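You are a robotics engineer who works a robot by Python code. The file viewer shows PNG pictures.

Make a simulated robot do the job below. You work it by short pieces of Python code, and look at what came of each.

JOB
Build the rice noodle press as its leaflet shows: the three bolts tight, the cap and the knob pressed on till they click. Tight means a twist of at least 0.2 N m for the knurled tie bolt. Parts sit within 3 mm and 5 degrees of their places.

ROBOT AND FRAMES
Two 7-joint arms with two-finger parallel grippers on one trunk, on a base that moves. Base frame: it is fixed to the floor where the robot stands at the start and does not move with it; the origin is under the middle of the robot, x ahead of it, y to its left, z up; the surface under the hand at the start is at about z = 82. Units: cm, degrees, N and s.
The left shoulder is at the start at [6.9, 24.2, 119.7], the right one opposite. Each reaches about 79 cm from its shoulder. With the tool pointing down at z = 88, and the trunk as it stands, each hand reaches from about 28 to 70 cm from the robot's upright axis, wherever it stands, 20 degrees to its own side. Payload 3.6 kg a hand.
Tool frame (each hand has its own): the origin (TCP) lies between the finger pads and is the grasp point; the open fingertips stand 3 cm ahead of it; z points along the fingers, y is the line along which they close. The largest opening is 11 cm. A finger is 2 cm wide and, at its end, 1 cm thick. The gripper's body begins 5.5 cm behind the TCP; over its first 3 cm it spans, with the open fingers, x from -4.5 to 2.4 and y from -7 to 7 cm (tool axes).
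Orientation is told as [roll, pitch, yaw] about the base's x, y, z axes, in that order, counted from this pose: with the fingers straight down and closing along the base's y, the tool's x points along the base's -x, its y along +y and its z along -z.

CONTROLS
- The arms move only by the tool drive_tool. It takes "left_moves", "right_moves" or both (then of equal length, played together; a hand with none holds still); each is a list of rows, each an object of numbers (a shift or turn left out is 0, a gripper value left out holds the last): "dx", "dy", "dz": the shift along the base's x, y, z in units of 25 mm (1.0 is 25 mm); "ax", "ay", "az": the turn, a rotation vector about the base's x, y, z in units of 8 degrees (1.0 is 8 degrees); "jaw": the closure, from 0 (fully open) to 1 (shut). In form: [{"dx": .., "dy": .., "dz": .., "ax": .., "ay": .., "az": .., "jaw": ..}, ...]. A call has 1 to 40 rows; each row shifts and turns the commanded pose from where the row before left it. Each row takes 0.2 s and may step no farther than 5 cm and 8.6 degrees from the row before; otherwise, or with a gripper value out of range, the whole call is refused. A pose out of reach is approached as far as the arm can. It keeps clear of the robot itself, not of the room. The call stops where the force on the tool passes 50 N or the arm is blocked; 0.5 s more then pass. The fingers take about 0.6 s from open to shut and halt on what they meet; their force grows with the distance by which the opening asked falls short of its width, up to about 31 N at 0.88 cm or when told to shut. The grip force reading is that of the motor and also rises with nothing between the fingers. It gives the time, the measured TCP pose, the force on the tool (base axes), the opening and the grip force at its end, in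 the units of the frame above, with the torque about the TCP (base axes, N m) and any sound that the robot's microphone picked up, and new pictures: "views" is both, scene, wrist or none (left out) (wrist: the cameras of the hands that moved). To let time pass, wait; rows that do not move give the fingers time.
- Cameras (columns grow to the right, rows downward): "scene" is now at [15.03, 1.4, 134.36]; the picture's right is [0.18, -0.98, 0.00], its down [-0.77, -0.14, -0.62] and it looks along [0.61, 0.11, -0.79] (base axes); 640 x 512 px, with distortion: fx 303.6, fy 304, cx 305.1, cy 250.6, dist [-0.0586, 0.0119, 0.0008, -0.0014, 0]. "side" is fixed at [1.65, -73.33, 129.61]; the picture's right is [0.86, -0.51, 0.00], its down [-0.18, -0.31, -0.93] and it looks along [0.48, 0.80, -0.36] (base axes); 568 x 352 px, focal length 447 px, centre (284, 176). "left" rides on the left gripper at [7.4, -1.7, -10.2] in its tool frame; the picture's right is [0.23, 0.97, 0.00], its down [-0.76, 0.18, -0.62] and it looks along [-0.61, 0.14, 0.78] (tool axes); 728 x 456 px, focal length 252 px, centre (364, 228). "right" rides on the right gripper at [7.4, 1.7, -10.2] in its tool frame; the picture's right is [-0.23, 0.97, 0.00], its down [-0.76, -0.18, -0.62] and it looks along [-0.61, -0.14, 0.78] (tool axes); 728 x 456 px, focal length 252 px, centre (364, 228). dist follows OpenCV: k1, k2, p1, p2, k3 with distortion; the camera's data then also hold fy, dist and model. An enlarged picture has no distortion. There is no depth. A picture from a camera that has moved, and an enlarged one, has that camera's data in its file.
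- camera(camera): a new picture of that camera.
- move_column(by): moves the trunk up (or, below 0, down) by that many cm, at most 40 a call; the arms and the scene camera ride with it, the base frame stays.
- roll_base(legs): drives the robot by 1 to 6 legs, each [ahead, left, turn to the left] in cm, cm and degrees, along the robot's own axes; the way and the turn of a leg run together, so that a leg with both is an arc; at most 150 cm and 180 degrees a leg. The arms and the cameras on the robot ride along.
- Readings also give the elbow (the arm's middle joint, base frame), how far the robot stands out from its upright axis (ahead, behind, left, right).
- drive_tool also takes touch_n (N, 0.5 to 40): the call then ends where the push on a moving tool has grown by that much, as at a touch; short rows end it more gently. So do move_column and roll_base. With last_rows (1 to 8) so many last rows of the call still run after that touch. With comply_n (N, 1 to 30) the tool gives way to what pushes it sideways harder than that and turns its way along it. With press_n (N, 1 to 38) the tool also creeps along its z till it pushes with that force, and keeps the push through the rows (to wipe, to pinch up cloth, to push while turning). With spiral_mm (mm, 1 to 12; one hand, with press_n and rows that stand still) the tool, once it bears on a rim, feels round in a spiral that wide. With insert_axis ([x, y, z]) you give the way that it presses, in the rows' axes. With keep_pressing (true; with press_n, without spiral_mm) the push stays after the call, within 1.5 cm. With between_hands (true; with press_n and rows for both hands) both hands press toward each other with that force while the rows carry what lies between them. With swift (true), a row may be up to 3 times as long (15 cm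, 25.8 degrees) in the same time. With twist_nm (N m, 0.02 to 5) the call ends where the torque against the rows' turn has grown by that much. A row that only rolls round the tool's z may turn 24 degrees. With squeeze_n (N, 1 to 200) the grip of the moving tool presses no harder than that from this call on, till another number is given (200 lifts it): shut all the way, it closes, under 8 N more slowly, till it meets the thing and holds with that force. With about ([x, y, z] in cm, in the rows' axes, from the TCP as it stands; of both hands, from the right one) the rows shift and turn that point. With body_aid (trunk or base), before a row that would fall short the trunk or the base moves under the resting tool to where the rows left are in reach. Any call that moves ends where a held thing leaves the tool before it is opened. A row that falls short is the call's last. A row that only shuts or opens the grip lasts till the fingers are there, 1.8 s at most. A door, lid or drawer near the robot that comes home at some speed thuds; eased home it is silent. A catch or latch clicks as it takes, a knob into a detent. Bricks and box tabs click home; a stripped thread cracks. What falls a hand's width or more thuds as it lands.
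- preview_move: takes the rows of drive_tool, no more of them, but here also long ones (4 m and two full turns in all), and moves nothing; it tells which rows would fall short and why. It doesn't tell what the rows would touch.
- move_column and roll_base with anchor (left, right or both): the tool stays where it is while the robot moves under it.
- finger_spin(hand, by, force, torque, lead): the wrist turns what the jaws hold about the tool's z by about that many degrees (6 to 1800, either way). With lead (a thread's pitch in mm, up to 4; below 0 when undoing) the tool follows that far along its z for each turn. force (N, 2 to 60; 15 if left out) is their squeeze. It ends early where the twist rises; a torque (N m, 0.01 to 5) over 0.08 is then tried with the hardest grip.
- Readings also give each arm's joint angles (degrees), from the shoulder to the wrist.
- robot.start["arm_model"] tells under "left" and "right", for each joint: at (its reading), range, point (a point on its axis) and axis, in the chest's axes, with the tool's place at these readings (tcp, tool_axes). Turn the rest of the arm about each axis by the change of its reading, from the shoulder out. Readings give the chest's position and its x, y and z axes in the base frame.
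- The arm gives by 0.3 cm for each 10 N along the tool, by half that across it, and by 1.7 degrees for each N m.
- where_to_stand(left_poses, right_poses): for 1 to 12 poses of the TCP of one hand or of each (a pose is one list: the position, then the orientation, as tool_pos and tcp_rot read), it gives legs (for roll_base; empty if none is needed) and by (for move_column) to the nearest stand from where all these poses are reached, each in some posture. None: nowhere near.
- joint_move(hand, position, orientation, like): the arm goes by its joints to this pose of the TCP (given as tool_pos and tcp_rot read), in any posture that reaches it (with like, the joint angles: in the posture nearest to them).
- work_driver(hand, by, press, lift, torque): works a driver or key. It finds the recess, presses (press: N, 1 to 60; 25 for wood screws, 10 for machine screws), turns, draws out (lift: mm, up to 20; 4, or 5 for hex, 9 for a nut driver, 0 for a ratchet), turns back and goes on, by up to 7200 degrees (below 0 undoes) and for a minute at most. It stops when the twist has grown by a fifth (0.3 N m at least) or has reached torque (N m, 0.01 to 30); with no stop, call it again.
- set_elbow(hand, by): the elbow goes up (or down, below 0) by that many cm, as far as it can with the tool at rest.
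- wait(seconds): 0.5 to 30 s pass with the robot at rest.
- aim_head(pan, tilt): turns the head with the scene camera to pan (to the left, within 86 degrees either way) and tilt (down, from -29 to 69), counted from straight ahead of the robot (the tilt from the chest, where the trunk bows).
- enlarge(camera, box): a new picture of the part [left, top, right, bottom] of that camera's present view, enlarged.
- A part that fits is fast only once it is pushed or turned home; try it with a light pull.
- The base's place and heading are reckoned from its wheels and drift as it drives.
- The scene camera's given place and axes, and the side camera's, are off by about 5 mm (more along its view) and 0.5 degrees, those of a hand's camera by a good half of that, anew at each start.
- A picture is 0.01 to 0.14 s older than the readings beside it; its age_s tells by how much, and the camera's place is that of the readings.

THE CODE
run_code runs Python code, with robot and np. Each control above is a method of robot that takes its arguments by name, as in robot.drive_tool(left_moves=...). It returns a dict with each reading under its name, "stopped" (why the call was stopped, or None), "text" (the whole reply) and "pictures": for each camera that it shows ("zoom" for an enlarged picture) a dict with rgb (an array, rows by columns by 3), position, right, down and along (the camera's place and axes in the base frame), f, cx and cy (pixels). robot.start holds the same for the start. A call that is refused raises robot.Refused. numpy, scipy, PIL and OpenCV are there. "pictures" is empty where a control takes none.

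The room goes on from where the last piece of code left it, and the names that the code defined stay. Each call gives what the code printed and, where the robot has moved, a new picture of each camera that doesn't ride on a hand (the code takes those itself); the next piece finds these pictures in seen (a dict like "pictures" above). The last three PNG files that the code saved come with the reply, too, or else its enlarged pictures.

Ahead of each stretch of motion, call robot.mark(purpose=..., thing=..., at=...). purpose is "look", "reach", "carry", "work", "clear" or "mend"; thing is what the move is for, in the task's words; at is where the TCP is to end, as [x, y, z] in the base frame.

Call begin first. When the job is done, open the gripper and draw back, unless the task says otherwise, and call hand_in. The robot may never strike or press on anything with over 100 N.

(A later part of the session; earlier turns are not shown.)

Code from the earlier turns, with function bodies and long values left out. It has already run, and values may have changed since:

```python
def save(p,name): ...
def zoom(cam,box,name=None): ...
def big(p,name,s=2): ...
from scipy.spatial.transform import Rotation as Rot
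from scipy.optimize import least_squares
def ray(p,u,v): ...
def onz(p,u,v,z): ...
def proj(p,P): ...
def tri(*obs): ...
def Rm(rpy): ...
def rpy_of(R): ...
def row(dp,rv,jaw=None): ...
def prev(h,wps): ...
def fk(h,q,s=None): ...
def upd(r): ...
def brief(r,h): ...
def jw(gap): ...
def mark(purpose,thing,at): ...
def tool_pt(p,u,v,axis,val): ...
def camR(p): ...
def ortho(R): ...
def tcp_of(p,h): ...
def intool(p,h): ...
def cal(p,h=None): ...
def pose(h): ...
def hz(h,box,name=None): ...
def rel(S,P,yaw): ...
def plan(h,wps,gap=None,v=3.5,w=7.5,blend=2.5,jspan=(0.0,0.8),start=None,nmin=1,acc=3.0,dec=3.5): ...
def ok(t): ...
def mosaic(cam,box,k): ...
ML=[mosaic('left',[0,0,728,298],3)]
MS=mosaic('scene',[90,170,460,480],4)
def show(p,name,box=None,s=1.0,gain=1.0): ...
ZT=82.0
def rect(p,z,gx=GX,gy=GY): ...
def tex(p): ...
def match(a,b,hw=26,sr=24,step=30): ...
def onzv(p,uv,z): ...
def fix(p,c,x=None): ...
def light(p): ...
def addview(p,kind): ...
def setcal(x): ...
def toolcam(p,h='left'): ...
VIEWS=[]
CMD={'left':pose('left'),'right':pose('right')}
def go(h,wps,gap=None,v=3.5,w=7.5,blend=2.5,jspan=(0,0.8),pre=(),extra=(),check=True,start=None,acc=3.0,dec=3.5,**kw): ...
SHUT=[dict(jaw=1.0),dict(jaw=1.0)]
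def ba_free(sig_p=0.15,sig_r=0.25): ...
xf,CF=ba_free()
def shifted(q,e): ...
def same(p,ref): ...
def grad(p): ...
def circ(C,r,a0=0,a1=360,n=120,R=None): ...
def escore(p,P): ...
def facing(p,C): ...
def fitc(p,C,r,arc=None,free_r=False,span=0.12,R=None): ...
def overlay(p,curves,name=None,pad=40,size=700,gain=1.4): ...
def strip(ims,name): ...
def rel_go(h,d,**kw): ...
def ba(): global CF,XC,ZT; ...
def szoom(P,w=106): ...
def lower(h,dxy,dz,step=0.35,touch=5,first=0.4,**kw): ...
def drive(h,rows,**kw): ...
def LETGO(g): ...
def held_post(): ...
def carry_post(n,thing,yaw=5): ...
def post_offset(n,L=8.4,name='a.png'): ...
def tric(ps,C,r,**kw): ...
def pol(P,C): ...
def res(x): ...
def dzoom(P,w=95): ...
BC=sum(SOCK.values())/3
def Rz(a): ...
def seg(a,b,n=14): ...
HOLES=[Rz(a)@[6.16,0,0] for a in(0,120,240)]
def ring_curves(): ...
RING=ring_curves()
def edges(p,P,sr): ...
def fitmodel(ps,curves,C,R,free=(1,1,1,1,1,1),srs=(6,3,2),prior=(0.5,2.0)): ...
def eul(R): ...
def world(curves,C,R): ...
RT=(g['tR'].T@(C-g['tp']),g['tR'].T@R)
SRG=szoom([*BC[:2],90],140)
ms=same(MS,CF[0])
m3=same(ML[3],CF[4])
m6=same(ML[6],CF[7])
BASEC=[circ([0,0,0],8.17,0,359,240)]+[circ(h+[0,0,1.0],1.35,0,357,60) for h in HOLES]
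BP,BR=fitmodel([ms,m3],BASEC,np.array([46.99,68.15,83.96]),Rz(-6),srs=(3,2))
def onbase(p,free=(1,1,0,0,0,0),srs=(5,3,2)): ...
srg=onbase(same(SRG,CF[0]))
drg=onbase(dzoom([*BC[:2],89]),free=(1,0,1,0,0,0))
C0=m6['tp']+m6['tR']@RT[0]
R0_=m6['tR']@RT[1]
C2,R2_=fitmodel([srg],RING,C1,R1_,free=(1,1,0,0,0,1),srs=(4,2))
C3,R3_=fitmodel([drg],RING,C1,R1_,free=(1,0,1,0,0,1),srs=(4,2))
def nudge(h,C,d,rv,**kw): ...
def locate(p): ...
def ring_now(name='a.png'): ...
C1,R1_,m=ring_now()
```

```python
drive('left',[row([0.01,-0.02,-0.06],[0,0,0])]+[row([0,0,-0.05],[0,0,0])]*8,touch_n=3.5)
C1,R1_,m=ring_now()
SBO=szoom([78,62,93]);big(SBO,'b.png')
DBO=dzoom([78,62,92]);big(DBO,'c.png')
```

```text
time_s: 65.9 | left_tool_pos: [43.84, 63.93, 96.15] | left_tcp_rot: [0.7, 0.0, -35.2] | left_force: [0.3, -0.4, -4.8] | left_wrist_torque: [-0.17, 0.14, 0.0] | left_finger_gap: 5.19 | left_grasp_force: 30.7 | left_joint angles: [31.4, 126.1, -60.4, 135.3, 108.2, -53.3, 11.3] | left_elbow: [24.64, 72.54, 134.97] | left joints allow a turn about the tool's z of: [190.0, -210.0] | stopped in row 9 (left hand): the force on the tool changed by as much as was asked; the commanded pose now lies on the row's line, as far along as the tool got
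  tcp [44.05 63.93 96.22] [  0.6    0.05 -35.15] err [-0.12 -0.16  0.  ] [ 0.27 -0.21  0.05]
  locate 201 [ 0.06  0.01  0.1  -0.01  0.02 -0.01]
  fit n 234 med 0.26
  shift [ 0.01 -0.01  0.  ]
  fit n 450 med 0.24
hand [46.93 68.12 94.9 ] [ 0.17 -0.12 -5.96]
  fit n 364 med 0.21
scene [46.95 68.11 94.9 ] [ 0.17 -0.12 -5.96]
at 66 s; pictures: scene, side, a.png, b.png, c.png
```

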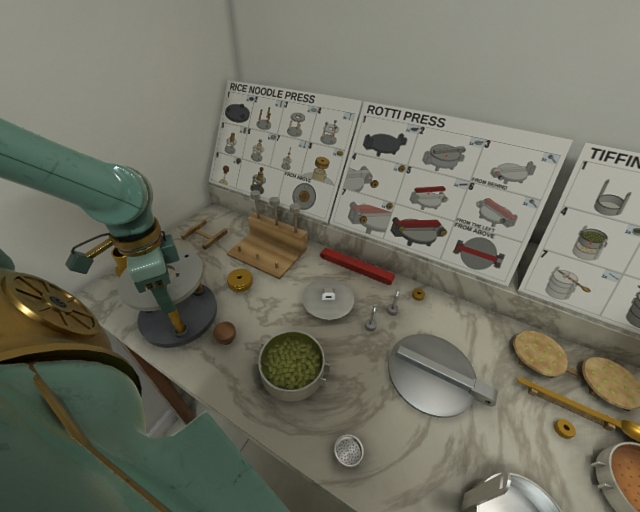

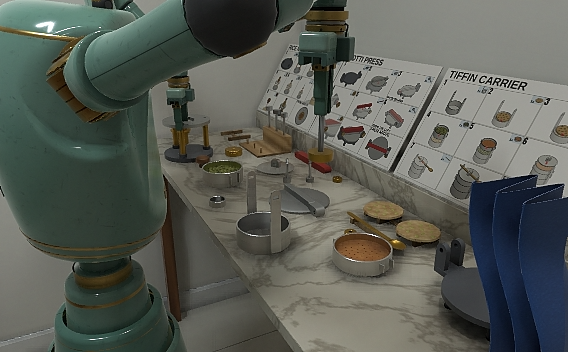

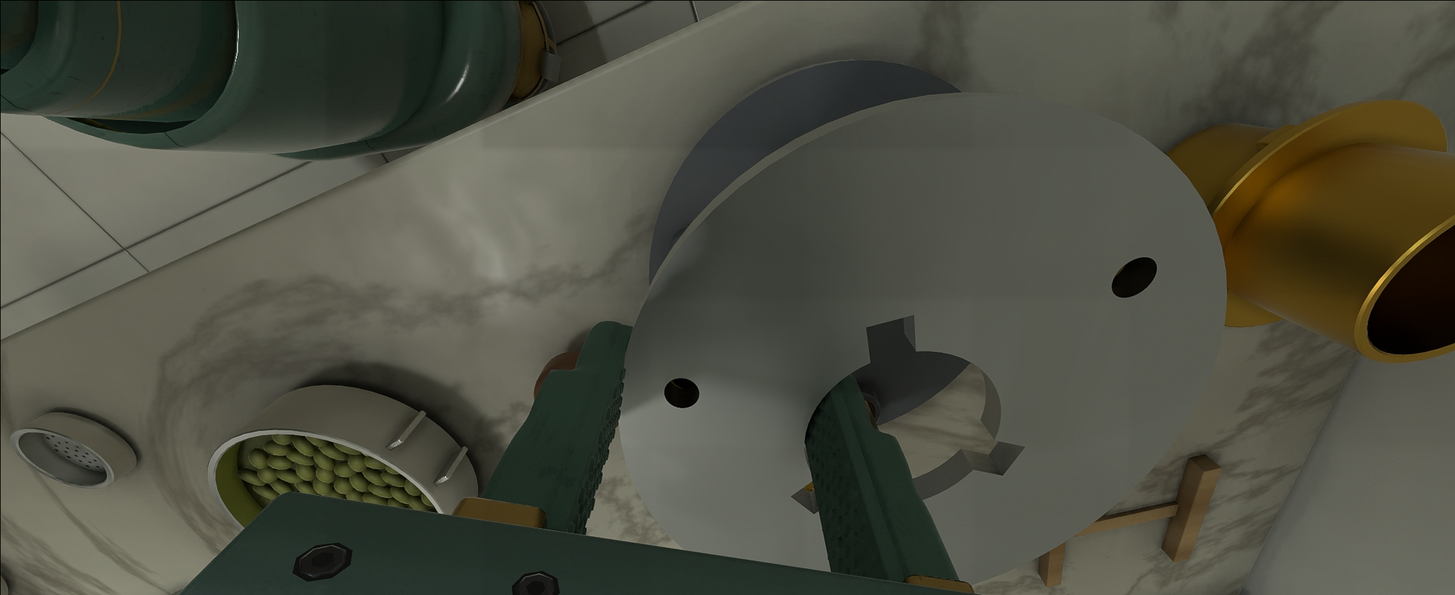

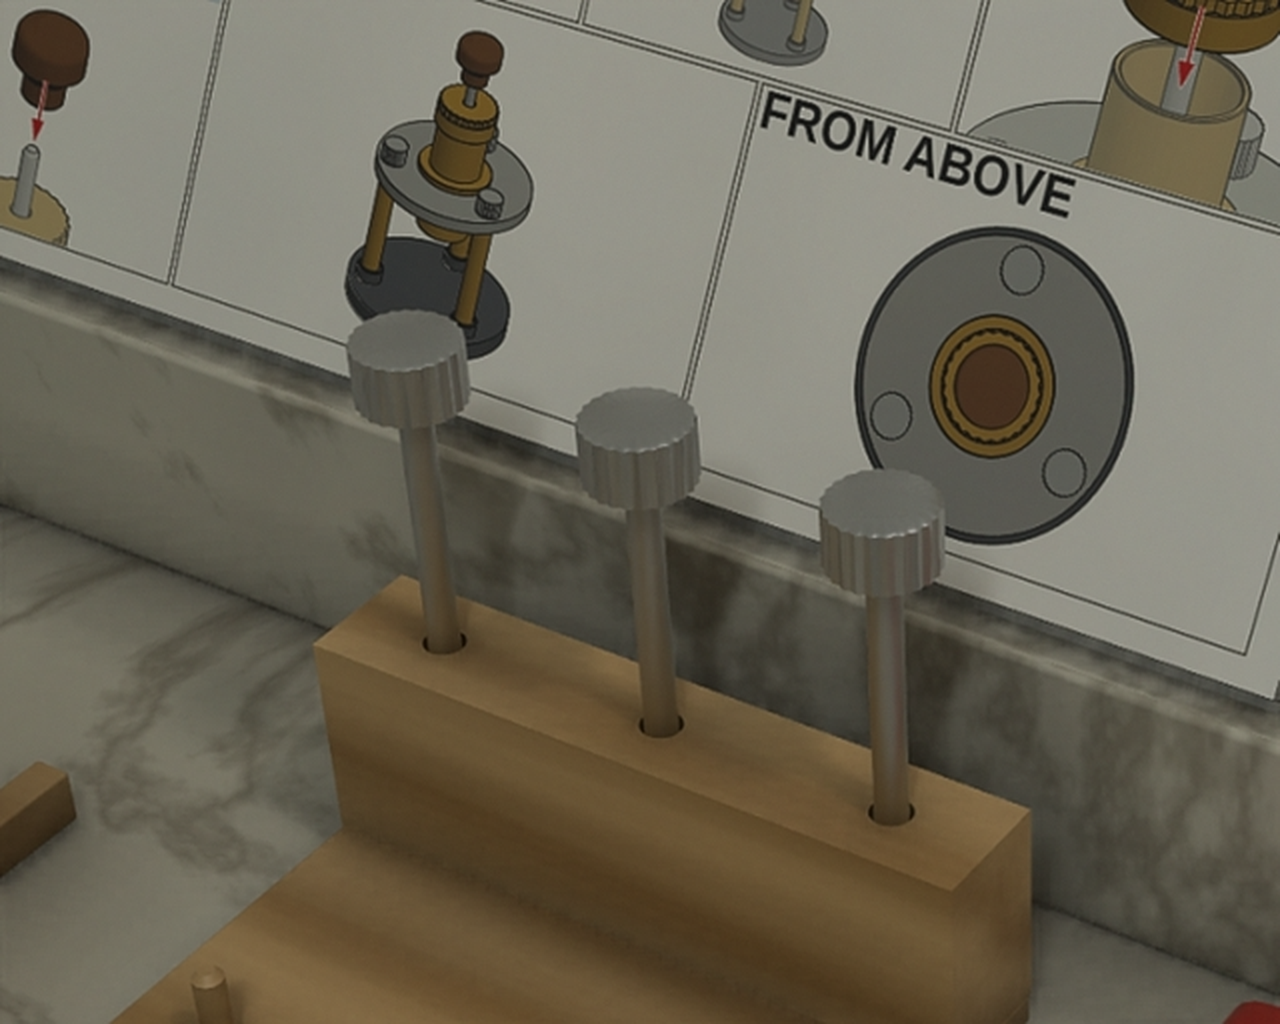

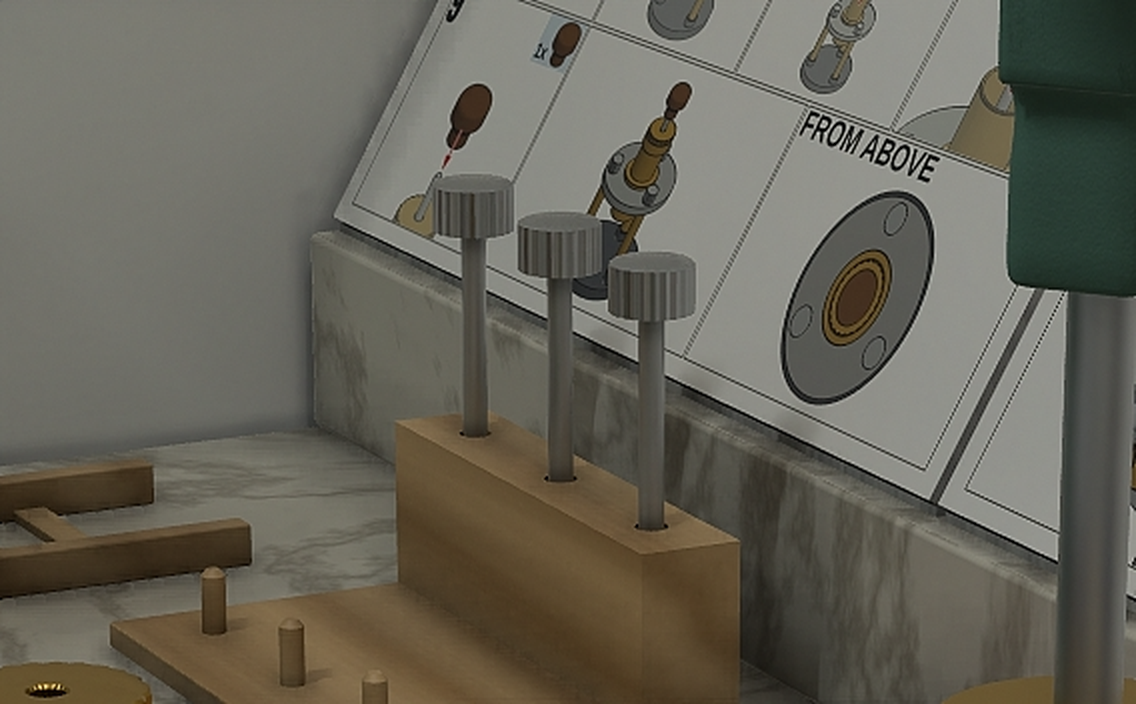

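```python
BOLT={}
m1=same(ML[1],CF[2]);m0=same(ML[0],CF[1])
for n,a,b,c,d in ((1,(407,342),(474,184),(444,643),(475,433)),(2,(637,420),(560,222),(661,725),(561,479)),(3,(882,503),(652,262),(891,813),(652,527))):
    T,e=tri((SBO,a[0]/2,a[1]/2),(DBO,b[0]/2,b[1]/2));Hh,e2=tri((SBO,c[0]/2,c[1]/2),(DBO,d[0]/2,d[1]/2));print(n,T,e,Hh,e2,onz(SBO,c[0]/2,c[1]/2,88.15));BOLT[n]=T
print(tri((SBO,891/2,813/2),(m1,693*1.5,454*1.5)),tri((SBO,661/2,725/2),(m1,914*1.5,488*1.5)))
for z in (96.0,96.2,96.4): print(z,[onz(SBO,a[0]/2,a[1]/2,z) for a in((407,342),(637,420),(882,503))])
sc=np.linalg.norm(BOLT[3]-DBO['position'])*ray(DBO,326,131)[1]@DBO['along']/DBO['f'];print('head',87/2*sc,'h',48/2*sc/.97,'shank',25/2*sc)
for n in (3,2,1): print(prev('left',[([44,64,102],[0,0,-35]),([*BOLT[n][:2],104],[0,0,-3]),([BOLT[n][0]+.2,BOLT[n][1],97.6],[0,0,-3]),([BOLT[n][0]+.2,BOLT[n][1],106],[0,0,-3])]))
```

```text
1 [78.19 68.16 95.87] [0.04, 0.04] [78.14 68.2  88.11] [0.01, 0.01] [78.07 68.16 88.15]
2 [77.87 62.23 95.87] [0.03, 0.03] [77.87 62.28 88.06] [0.01, 0.01] [77.76 62.21 88.15]
3 [77.56 56.28 95.88] [0.03, 0.03] [77.55 56.31 88.06] [0.02, 0.02] [77.42 56.24 88.15]
(array([77.46, 56.25, 88.14]), [0.02, 0.02]) (array([85.76, 70.86, 80.06]), [2.5, 2.5])
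96.0 [array([77.97, 68.01, 96.  ]), array([77.66, 62.1 , 96.  ]), array([77.36, 56.18, 96.  ])]
96.2 [array([77.7 , 67.79, 96.2 ]), array([77.4 , 61.91, 96.2 ]), array([77.1 , 56.03, 96.2 ])]
96.4 [array([77.44, 67.58, 96.4 ]), array([77.14, 61.73, 96.4 ]), array([76.84, 55.88, 96.4 ])]
head 2.4836196905371795 h 1.4126525079486267 shank 0.7136838191198791
every row is in reach
every row is in reach
every row is in reach
at 66 s; pictures: scene, side
```

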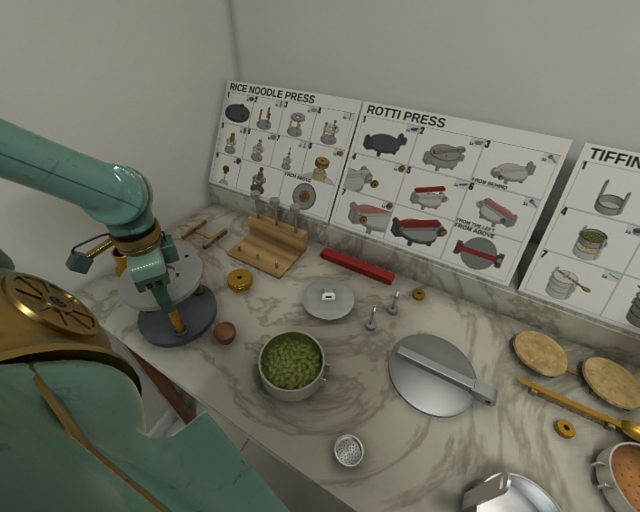

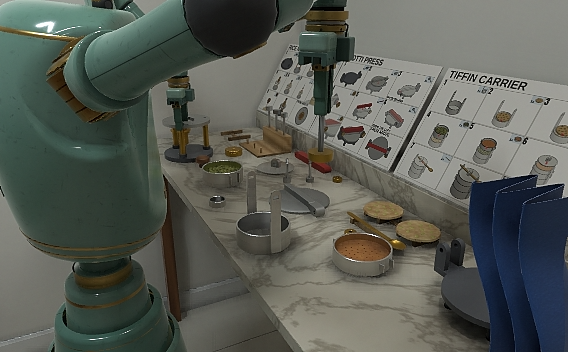

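```python
BOLT={3:np.array([77.45,56.23,95.95]),2:np.array([77.76,62.18,95.95]),1:np.array([78.07,68.13,95.95])}
p0=CMD['left'][0]
mark('clear','ring plate',p0);drive('left',LETGO(6.8))
P=BOLT[3]+[0.15,0.15,1.75]
mark('reach','first bolt',P)
r=go('left',[([p0[0],p0[1],103],None),([P[0],P[1],104],[0,0,-5]),(P,[0,0,-5])],gap=4.4,jspan=(.3,.65),blend=3.2,dec=5)
f=hz('left',[284,110,444,250]);big(f,'a.png')
s=onbase(szoom([*BC[:2],90],140));RP,RR=fitmodel([s],RING,C1,R1_,free=(1,1,0,0,0,1),srs=(5,3,2));print(RP,eul(RR));overlay(s,world(RING,RP,RR),'b.png')
big(dzoom(BOLT[3]),'c.png')
```

```text
time_s: 66.5 | left_tool_pos: [43.88, 64.04, 96.07] | left_tcp_rot: [0.7, 0.0, -35.2] | left_force: [0.2, -0.7, -0.4] | left_mean force: [0.31, -0.08, -1.41] | left_wrist_torque: [0.0, -0.02, -0.02] | left_finger_gap: 6.72 | left_grasp_force: 0.0 | left_joint angles: [31.3, 125.9, -60.2, 135.1, 108.2, -53.4, 11.4] | left_elbow: [24.62, 72.43, 134.96] | left joints allow a turn about the tool's z of: [190.0, -210.0]
  tcp [44.14 63.8  96.23] [  0.46   0.02 -35.14] err [-0.03 -0.29  0.01] [ 0.14 -0.15  0.06]
time_s: 70.6 | left_tool_pos: [77.46, 56.23, 97.49] | left_tcp_rot: [0.6, -0.4, -5.1] | left_force: [0.1, -0.7, -1.1] | left_wrist_torque: [0.03, 0.02, -0.02] | left_finger_gap: 4.36 | left_grasp_force: 0.0 | left_joint angles: [-60.6, 135.0, 35.7, 58.0, 147.8, -80.1, 30.9] | left_elbow: [49.87, 60.21, 125.89] | left joints allow a turn about the tool's z of: [200.0, -150.0]
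  tcp [77.42 56.17 97.66] [ 0.59 -0.22 -5.06] err [-0.18 -0.21 -0.04] [ 0.57 -0.27 -0.05]
  fit n 222 med 0.19
  shift [ 0.02 -0.07  0.  ]
  fit n 614 med 0.25
[46.96 68.11 94.9 ] [ 0.17 -0.12 -6.03]
at 71 s; pictures: scene, side, a.png, b.png, c.png
```

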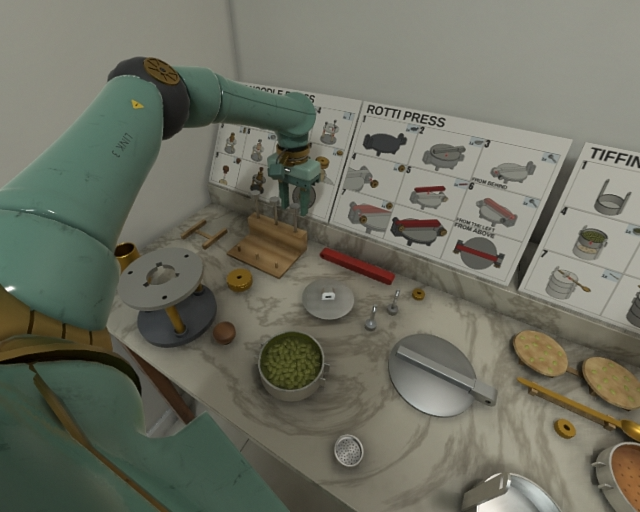

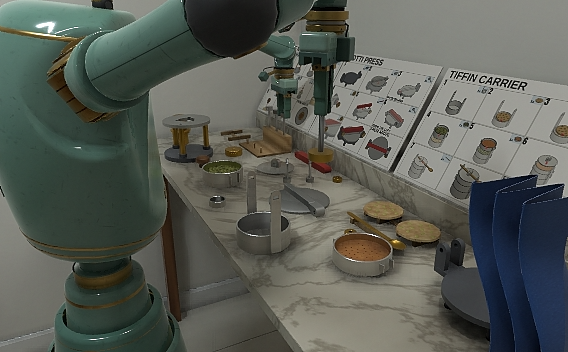

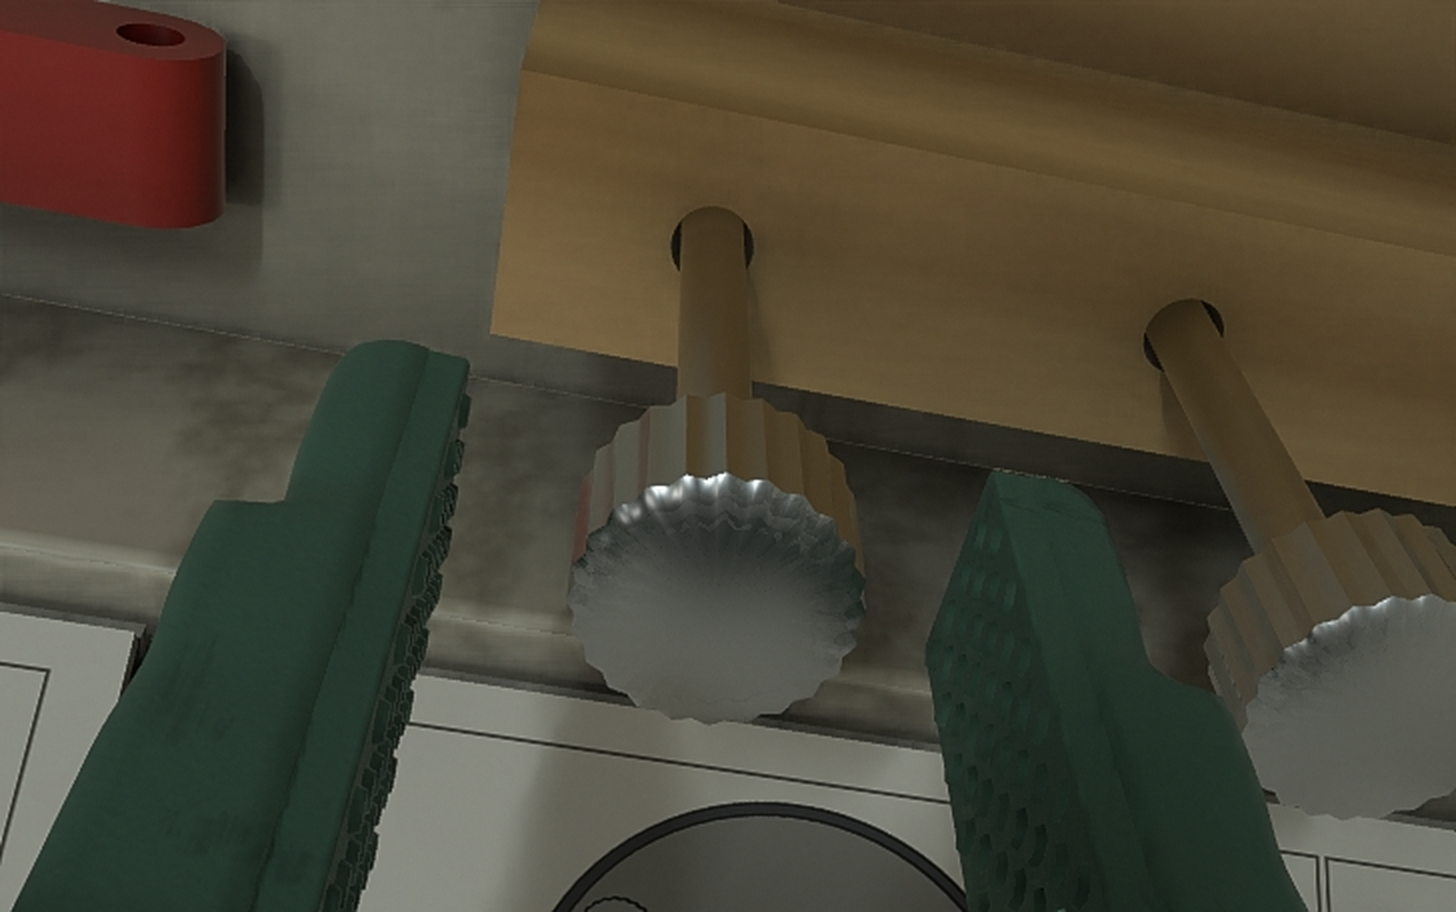

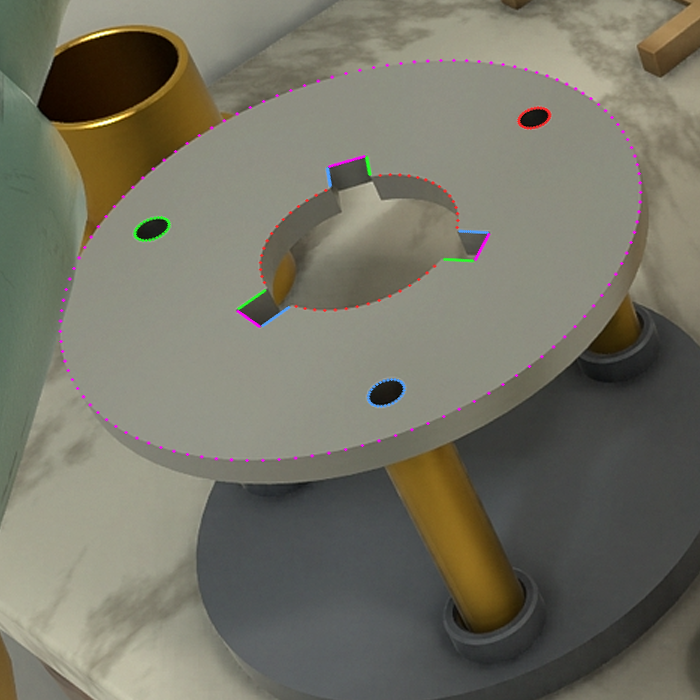

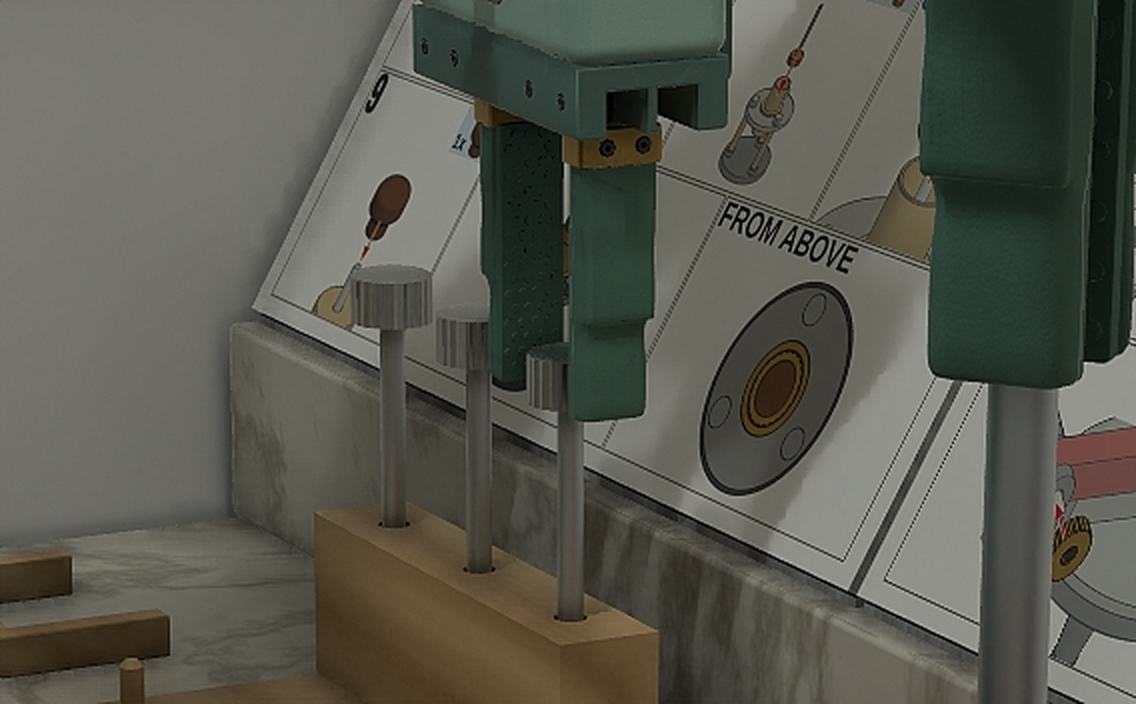

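```python
t=toolcam(f);print('head in tool',onz(t,359,301.5,1.72),onz(t,356,122,9.5))
HOLE={n:RP+RR@h for n,h in zip('CAB',HOLES)};print(HOLE)
drive('left',SHUT)
def carry_bolt(n,thing,off=(0,0),yaw=5):
    p0=CMD['left'][0];T=HOLE[n]+[off[0],off[1],16.3];mark('carry',thing,[T[0],T[1],99]);u=(p0-T)[:2];u/=np.linalg.norm(u)
    return go('left',[([p0[0],p0[1],106.5],None),([p0[0]-8*u[0],p0[1]-8*u[1],113],None),([T[0]+2*u[0],T[1]+2*u[1],113],[0,0,yaw]),(T,[0,0,yaw])],v=3.0,acc=4,dec=5,blend=2.5)
carry_bolt('A','first bolt',off=(0.1,0.2))
f=hz('left',[304,80,425,156]);big(f,'a.png')
s=szoom([*BC[:2],92],130);big(s,'b.png');dd=dzoom([*BC[:2],93]);big(dd,'c.png')
```

```text
head in tool [-0.09  0.08  1.72] [-0.07 -0.01  9.5 ]
{'C': array([53.09, 67.46, 94.91]), 'A': array([44.46, 73.73, 94.91]), 'B': array([43.34, 63.12, 94.87])}
time_s: 71.4 | left_tool_pos: [77.47, 56.21, 97.54] | left_tcp_rot: [0.5, -0.4, -5.0] | left_force: [0.0, 0.3, 1.3] | left_mean force: [0.47, -0.05, 0.56] | left_wrist_torque: [-0.04, -0.09, -0.01] | left_finger_gap: 2.39 | left_grasp_force: 31.3 | left_joint angles: [-60.5, 134.9, 35.7, 58.2, 147.7, -79.9, 30.9] | left_elbow: [49.87, 60.21, 125.89] | left joints allow a turn about the tool's z of: [200.0, -150.0]
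  tcp [77.48 56.18 97.8 ] [ 0.6  -0.37 -5.  ] err [-0.12 -0.2   0.1 ] [ 0.56 -0.42  0.  ]
time_s: 76.6 | left_tool_pos: [44.26, 73.83, 111.06] | left_tcp_rot: [0.1, 0.0, 4.9] | left_force: [0.3, 0.4, -0.9] | left_wrist_torque: [0.02, 0.0, -0.02] | left_finger_gap: 2.39 | left_grasp_force: 31.4 | left_joint angles: [68.0, 128.9, -58.6, 115.1, 143.9, -107.6, 44.7] | left_elbow: [15.52, 73.93, 129.82] | left joints allow a turn about the tool's z of: [250.0, -160.0]
  tcp [ 44.33  73.9  110.99] [0.04 0.02 4.87] err [-0.23 -0.03 -0.22] [ 0.04  0.03 -0.13]
at 77 s; pictures: scene, side, a.png, b.png, c.png
```

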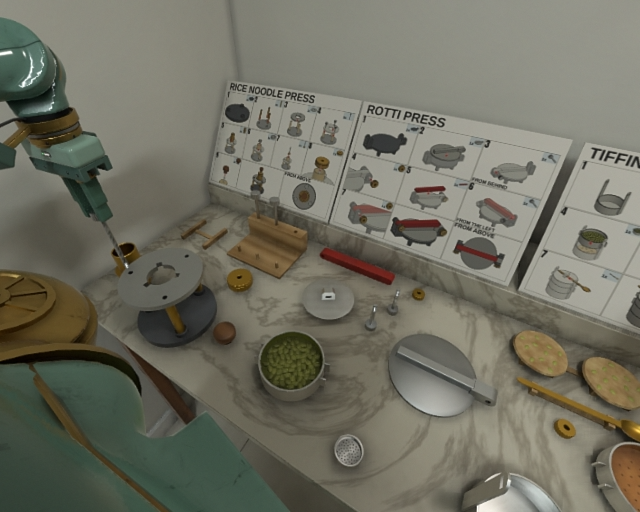

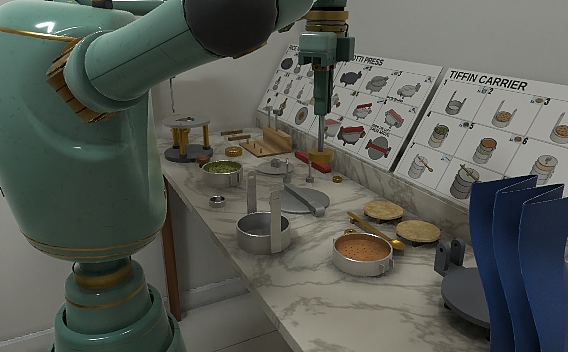

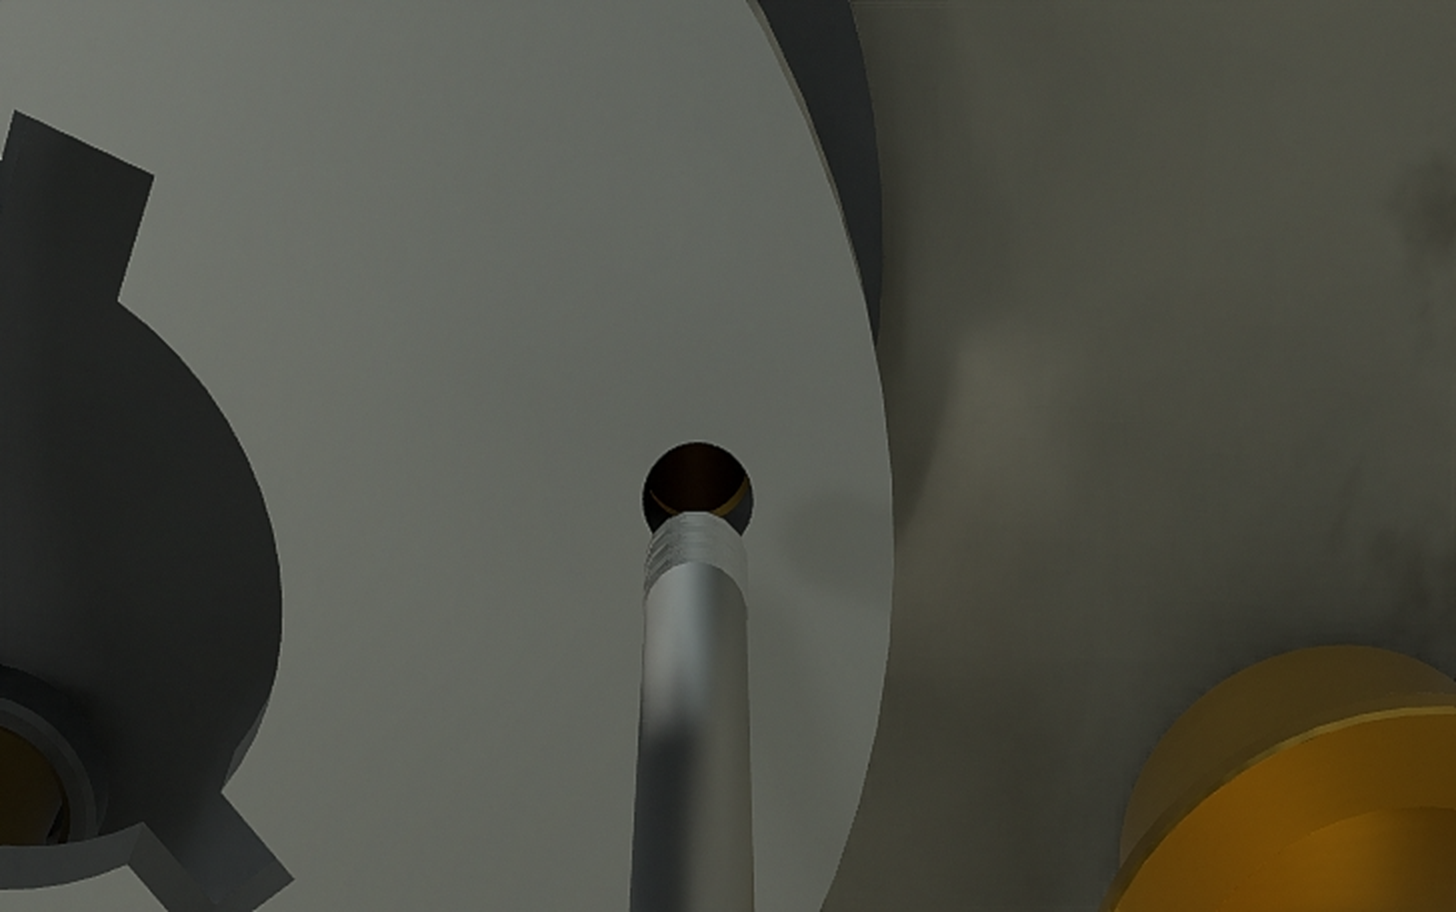

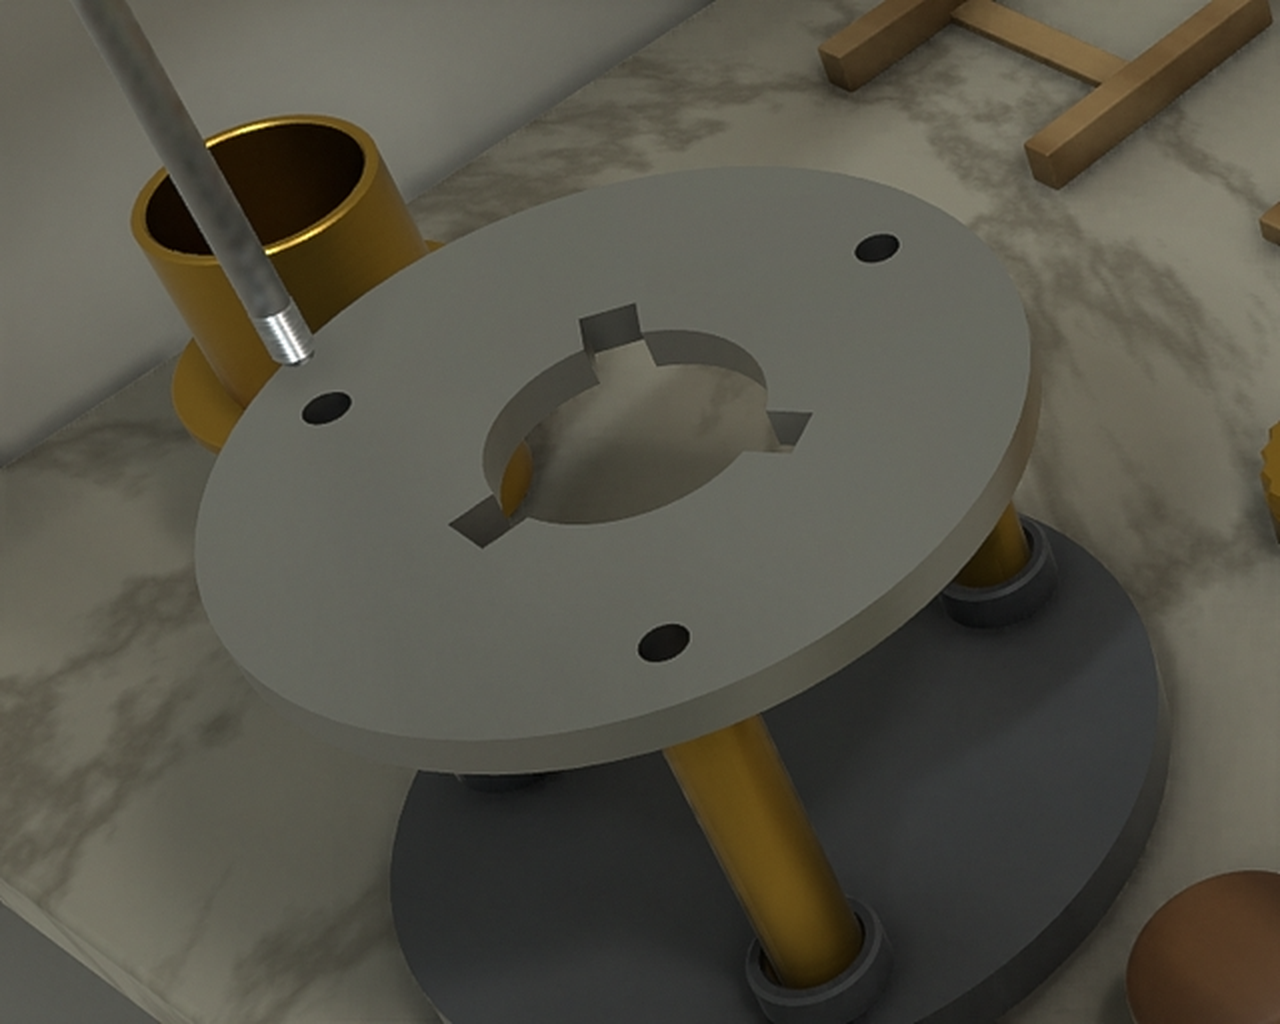

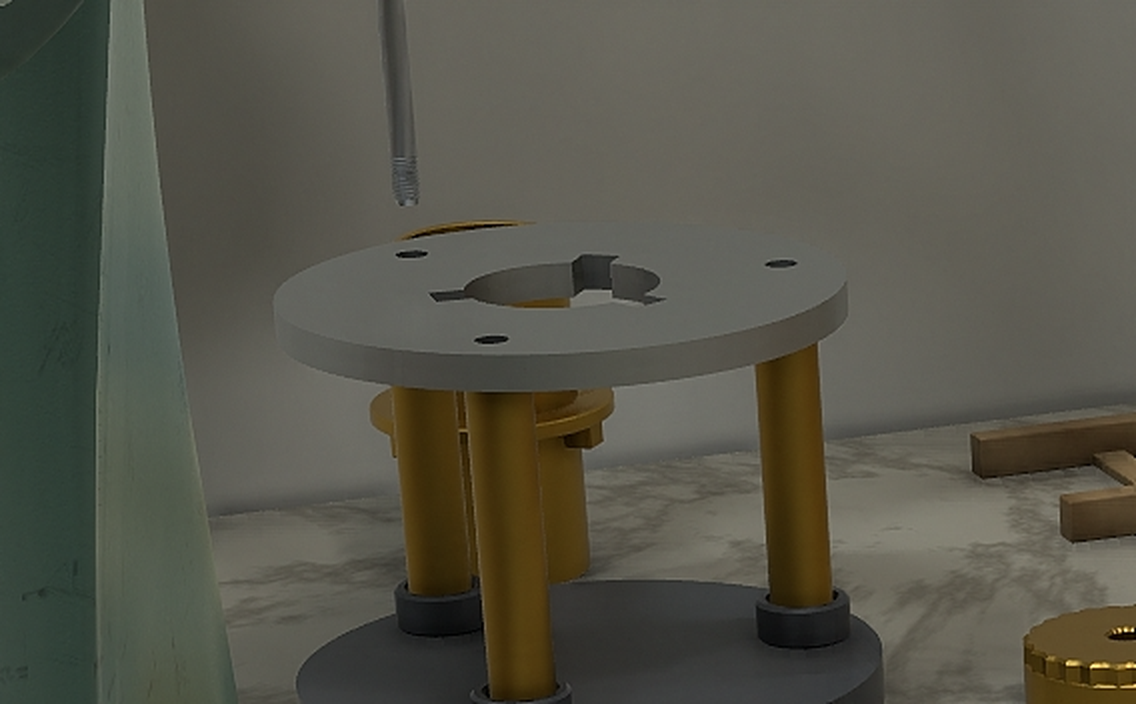

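```python
def onring(p,free=(1,1,0,0,0,0),srs=(12,6,3,2)):
    C,_=fitmodel([p],RING,RP,RR,free=free,srs=srs);print('  shift',RP-C);return shifted(p,np.r_[RP-C,0,0,0])
def sil(C,r,z0,z1,n=40):
    def cv(p):
        d=(p['position']-C)[:2];D=np.linalg.norm(d);a=np.arctan2(d[1],d[0]);b=np.arccos(r/D)
        return [seg([r*np.cos(a+s*b),r*np.sin(a+s*b),z0],[r*np.cos(a+s*b),r*np.sin(a+s*b),z1],n) for s in(-1,1)]
    return cv
def bolt_now(n,L=14.6,name='a.png'):
    f=onring(mosaic('left',[240,40,480,200],4),free=(1,1,1,0,0,0));s=onring(szoom(HOLE[n]*.6+RP*.4+[0,0,3],135),srs=(5,3,2));d=onring(dzoom([*BC[:2],99]),free=(1,0,1,0,0,0),srs=(5,3,2))
    C=f['tp']+f['tR']@[0,0,L];cv=sil(C,0.4,1.6,9.5)
    C,R=fitmodel([f,s,d],cv,C,np.eye(3),free=(1,1,0,1,1,0),srs=(8,5,3,2))
    strip([overlay(p,world(cv(p),C,R)+[circ(HOLE[n],.45),circ(C,.3)],size=650) for p in(f,s,d)],name)
    print('tip',C,'tilt',eul(R),'to hole',HOLE[n]-C,'tcp',f['tp']);return C,R
C,R=bolt_now('A')
```

```text
fit n 497 med 0.24
  shift [ 0.1  -0.16  0.05]
  fit n 617 med 0.24
  shift [ 0.01 -0.03  0.  ]
  fit n 520 med 0.3
  shift [ 0.03  0.   -0.07]
  fit n 161 med 0.41
tip [44.36 73.67 96.44] tilt [-0.68  1.8  -0.01] to hole [ 0.1   0.07 -1.53] tcp [ 44.43  73.74 111.04]
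at 77 s; pictures: a.png
```

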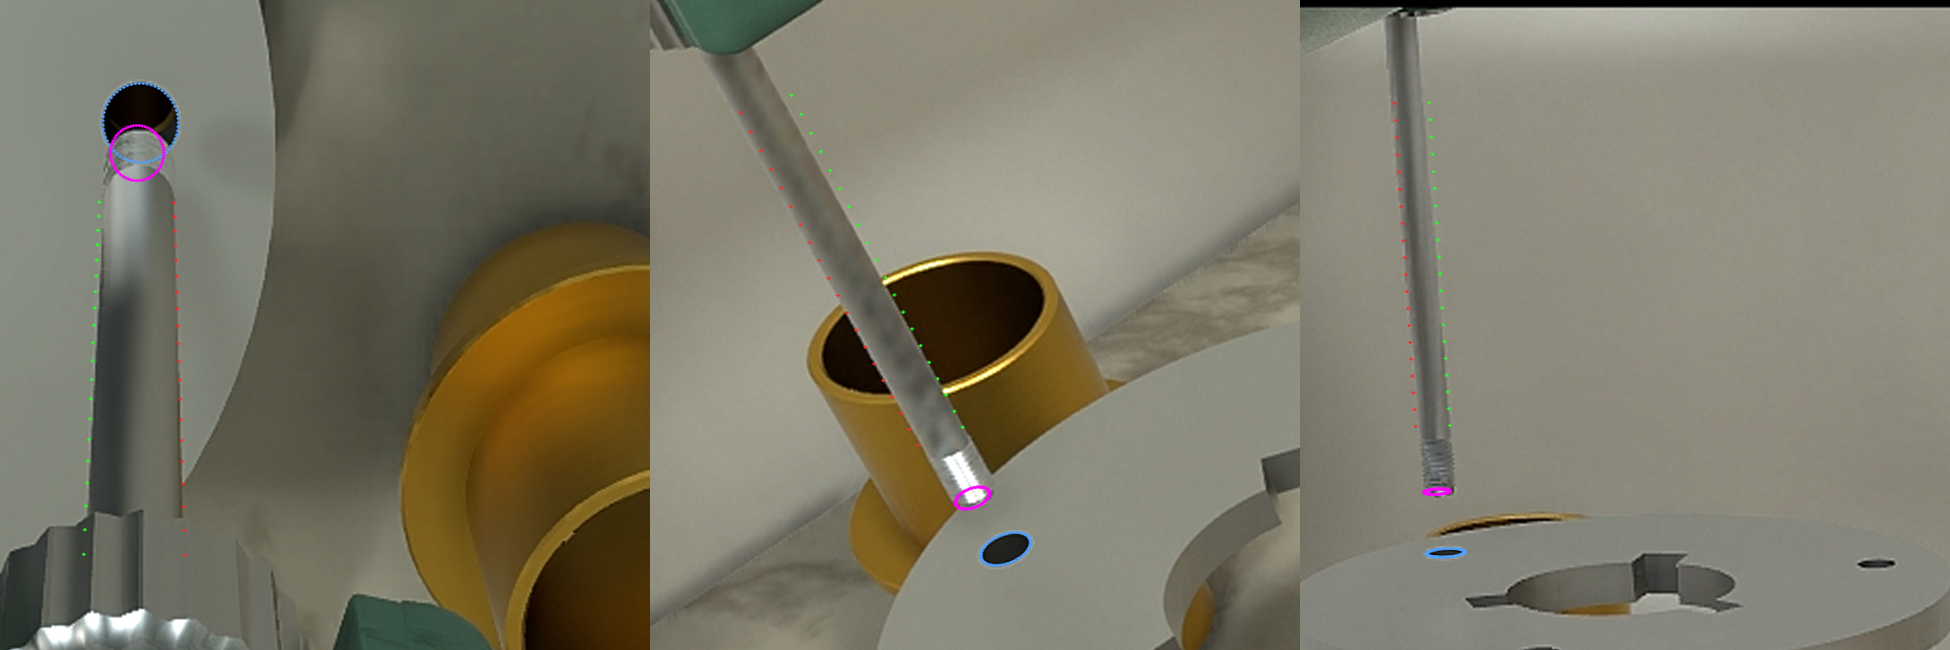

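```python
def bolt_now(n,L=14.6,name='a.png',rs=(0.36,)):
    global BV
    f=onring(mosaic('left',[240,40,480,240],4),free=(1,1,1,0,0,0));s=onring(szoom(HOLE[n]*.6+RP*.4+[0,0,3],135),srs=(5,3,2));d=onring(dzoom([*BC[:2],99]),free=(1,0,1,0,0,0),srs=(5,3,2));BV=(f,s,d)
    for r in rs:
        C=f['tp']+f['tR']@[0,0,L];cv=sil(C,r,1.6,8.8)
        C,R=fitmodel([f,s,d],cv,C,np.eye(3),free=(1,1,0,1,1,0),srs=(6,4,3,2),prior=(0.3,0.5))
        print(r,'tip',C,'tilt',eul(R),'to hole',HOLE[n]-C,'tcp',f['tp'])
    strip([overlay(p,world(cv(p),C,R)+[circ(HOLE[n],.45),circ(C,.3)],size=650) for p in(f,s,d)],name)
    return C,R
C,R=bolt_now('A',rs=(0.35,0.375,0.36))
```

```text
fit n 498 med 0.24
  shift [ 0.1  -0.16  0.05]
  fit n 617 med 0.25
  shift [ 0.01 -0.03  0.  ]
  fit n 520 med 0.29
  shift [ 0.02  0.   -0.06]
  fit n 192 med 0.43
0.35 tip [44.54 73.81 96.44] tilt [ 0.71 -0.18 -0.  ] to hole [-0.08 -0.08 -1.53] tcp [ 44.43  73.74 111.04]
  fit n 190 med 0.32
0.375 tip [44.46 73.73 96.44] tilt [-0.05  0.22 -0.  ] to hole [ 0.    0.01 -1.53] tcp [ 44.43  73.74 111.04]
  fit n 188 med 0.4
0.36 tip [44.52 73.79 96.44] tilt [ 0.55 -0.11 -0.  ] to hole [-0.06 -0.05 -1.53] tcp [ 44.43  73.74 111.04]
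at 77 s; pictures: a.png
```

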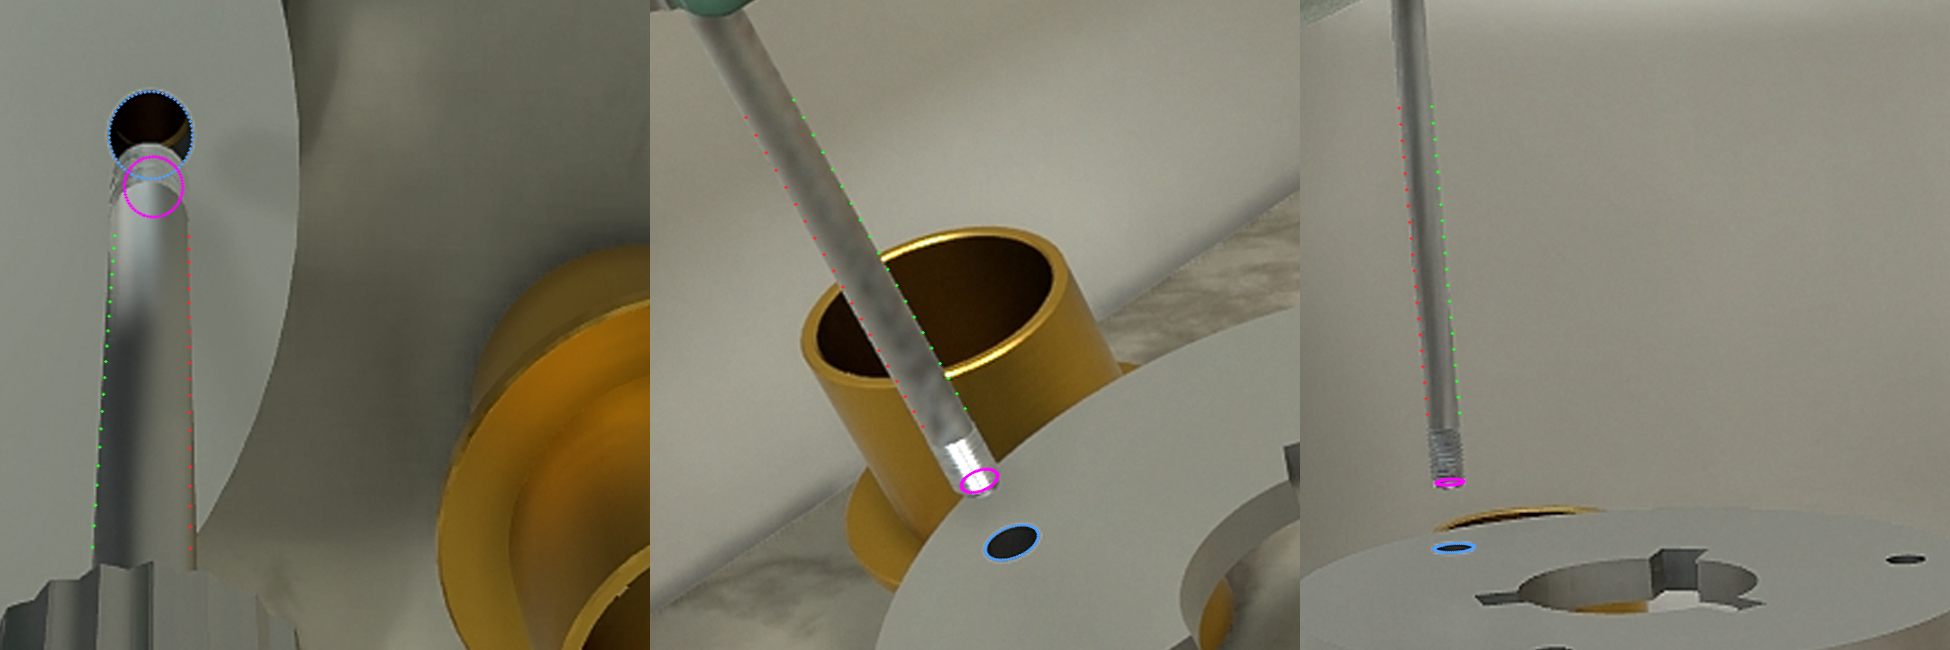

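```python
def down(d): return row([0,0,-d],[0,0,0])
def insert_bolt(dxy,gap):
    rows=[row([dxy[0],dxy[1],-0.35*(gap-.3)],[0,0,0]),down(0.65*(gap-.3))]+[down(0.35)]*5+[down(1.0)]*9+[down(0.3)]*4
    return drive('left',rows,touch_n=3.5)
r=insert_bolt([0,0],1.45)
f=hz('left',[284,110,444,250]);big(f,'a.png',1);dd=dzoom([*BC[:2],93]);big(dd,'c.png')
```

```text
time_s: 83.0 | left_tool_pos: [44.29, 73.82, 98.46] | left_tcp_rot: [0.4, -0.2, 5.0] | left_force: [-2.7, 2.5, -0.8] | left_wrist_torque: [0.02, 0.06, 0.03] | left_finger_gap: 2.39 | left_grasp_force: 30.8 | left_joint angles: [77.7, 123.7, -84.9, 118.7, 119.7, -88.4, 40.3] | left_elbow: [16.14, 75.46, 124.82] | left joints allow a turn about the tool's z of: [250.0, -190.0] | stopped in row 20 (left hand): the force on the tool changed by as much as was asked; the commanded pose now lies on the row's line, as far along as the tool got
  tcp [44.34 73.9  98.56] [ 0.33 -0.2   4.93] err [-0.22 -0.03  0.  ] [ 0.34 -0.17 -0.07]
at 83 s; pictures: scene, side, a.png, c.png
```

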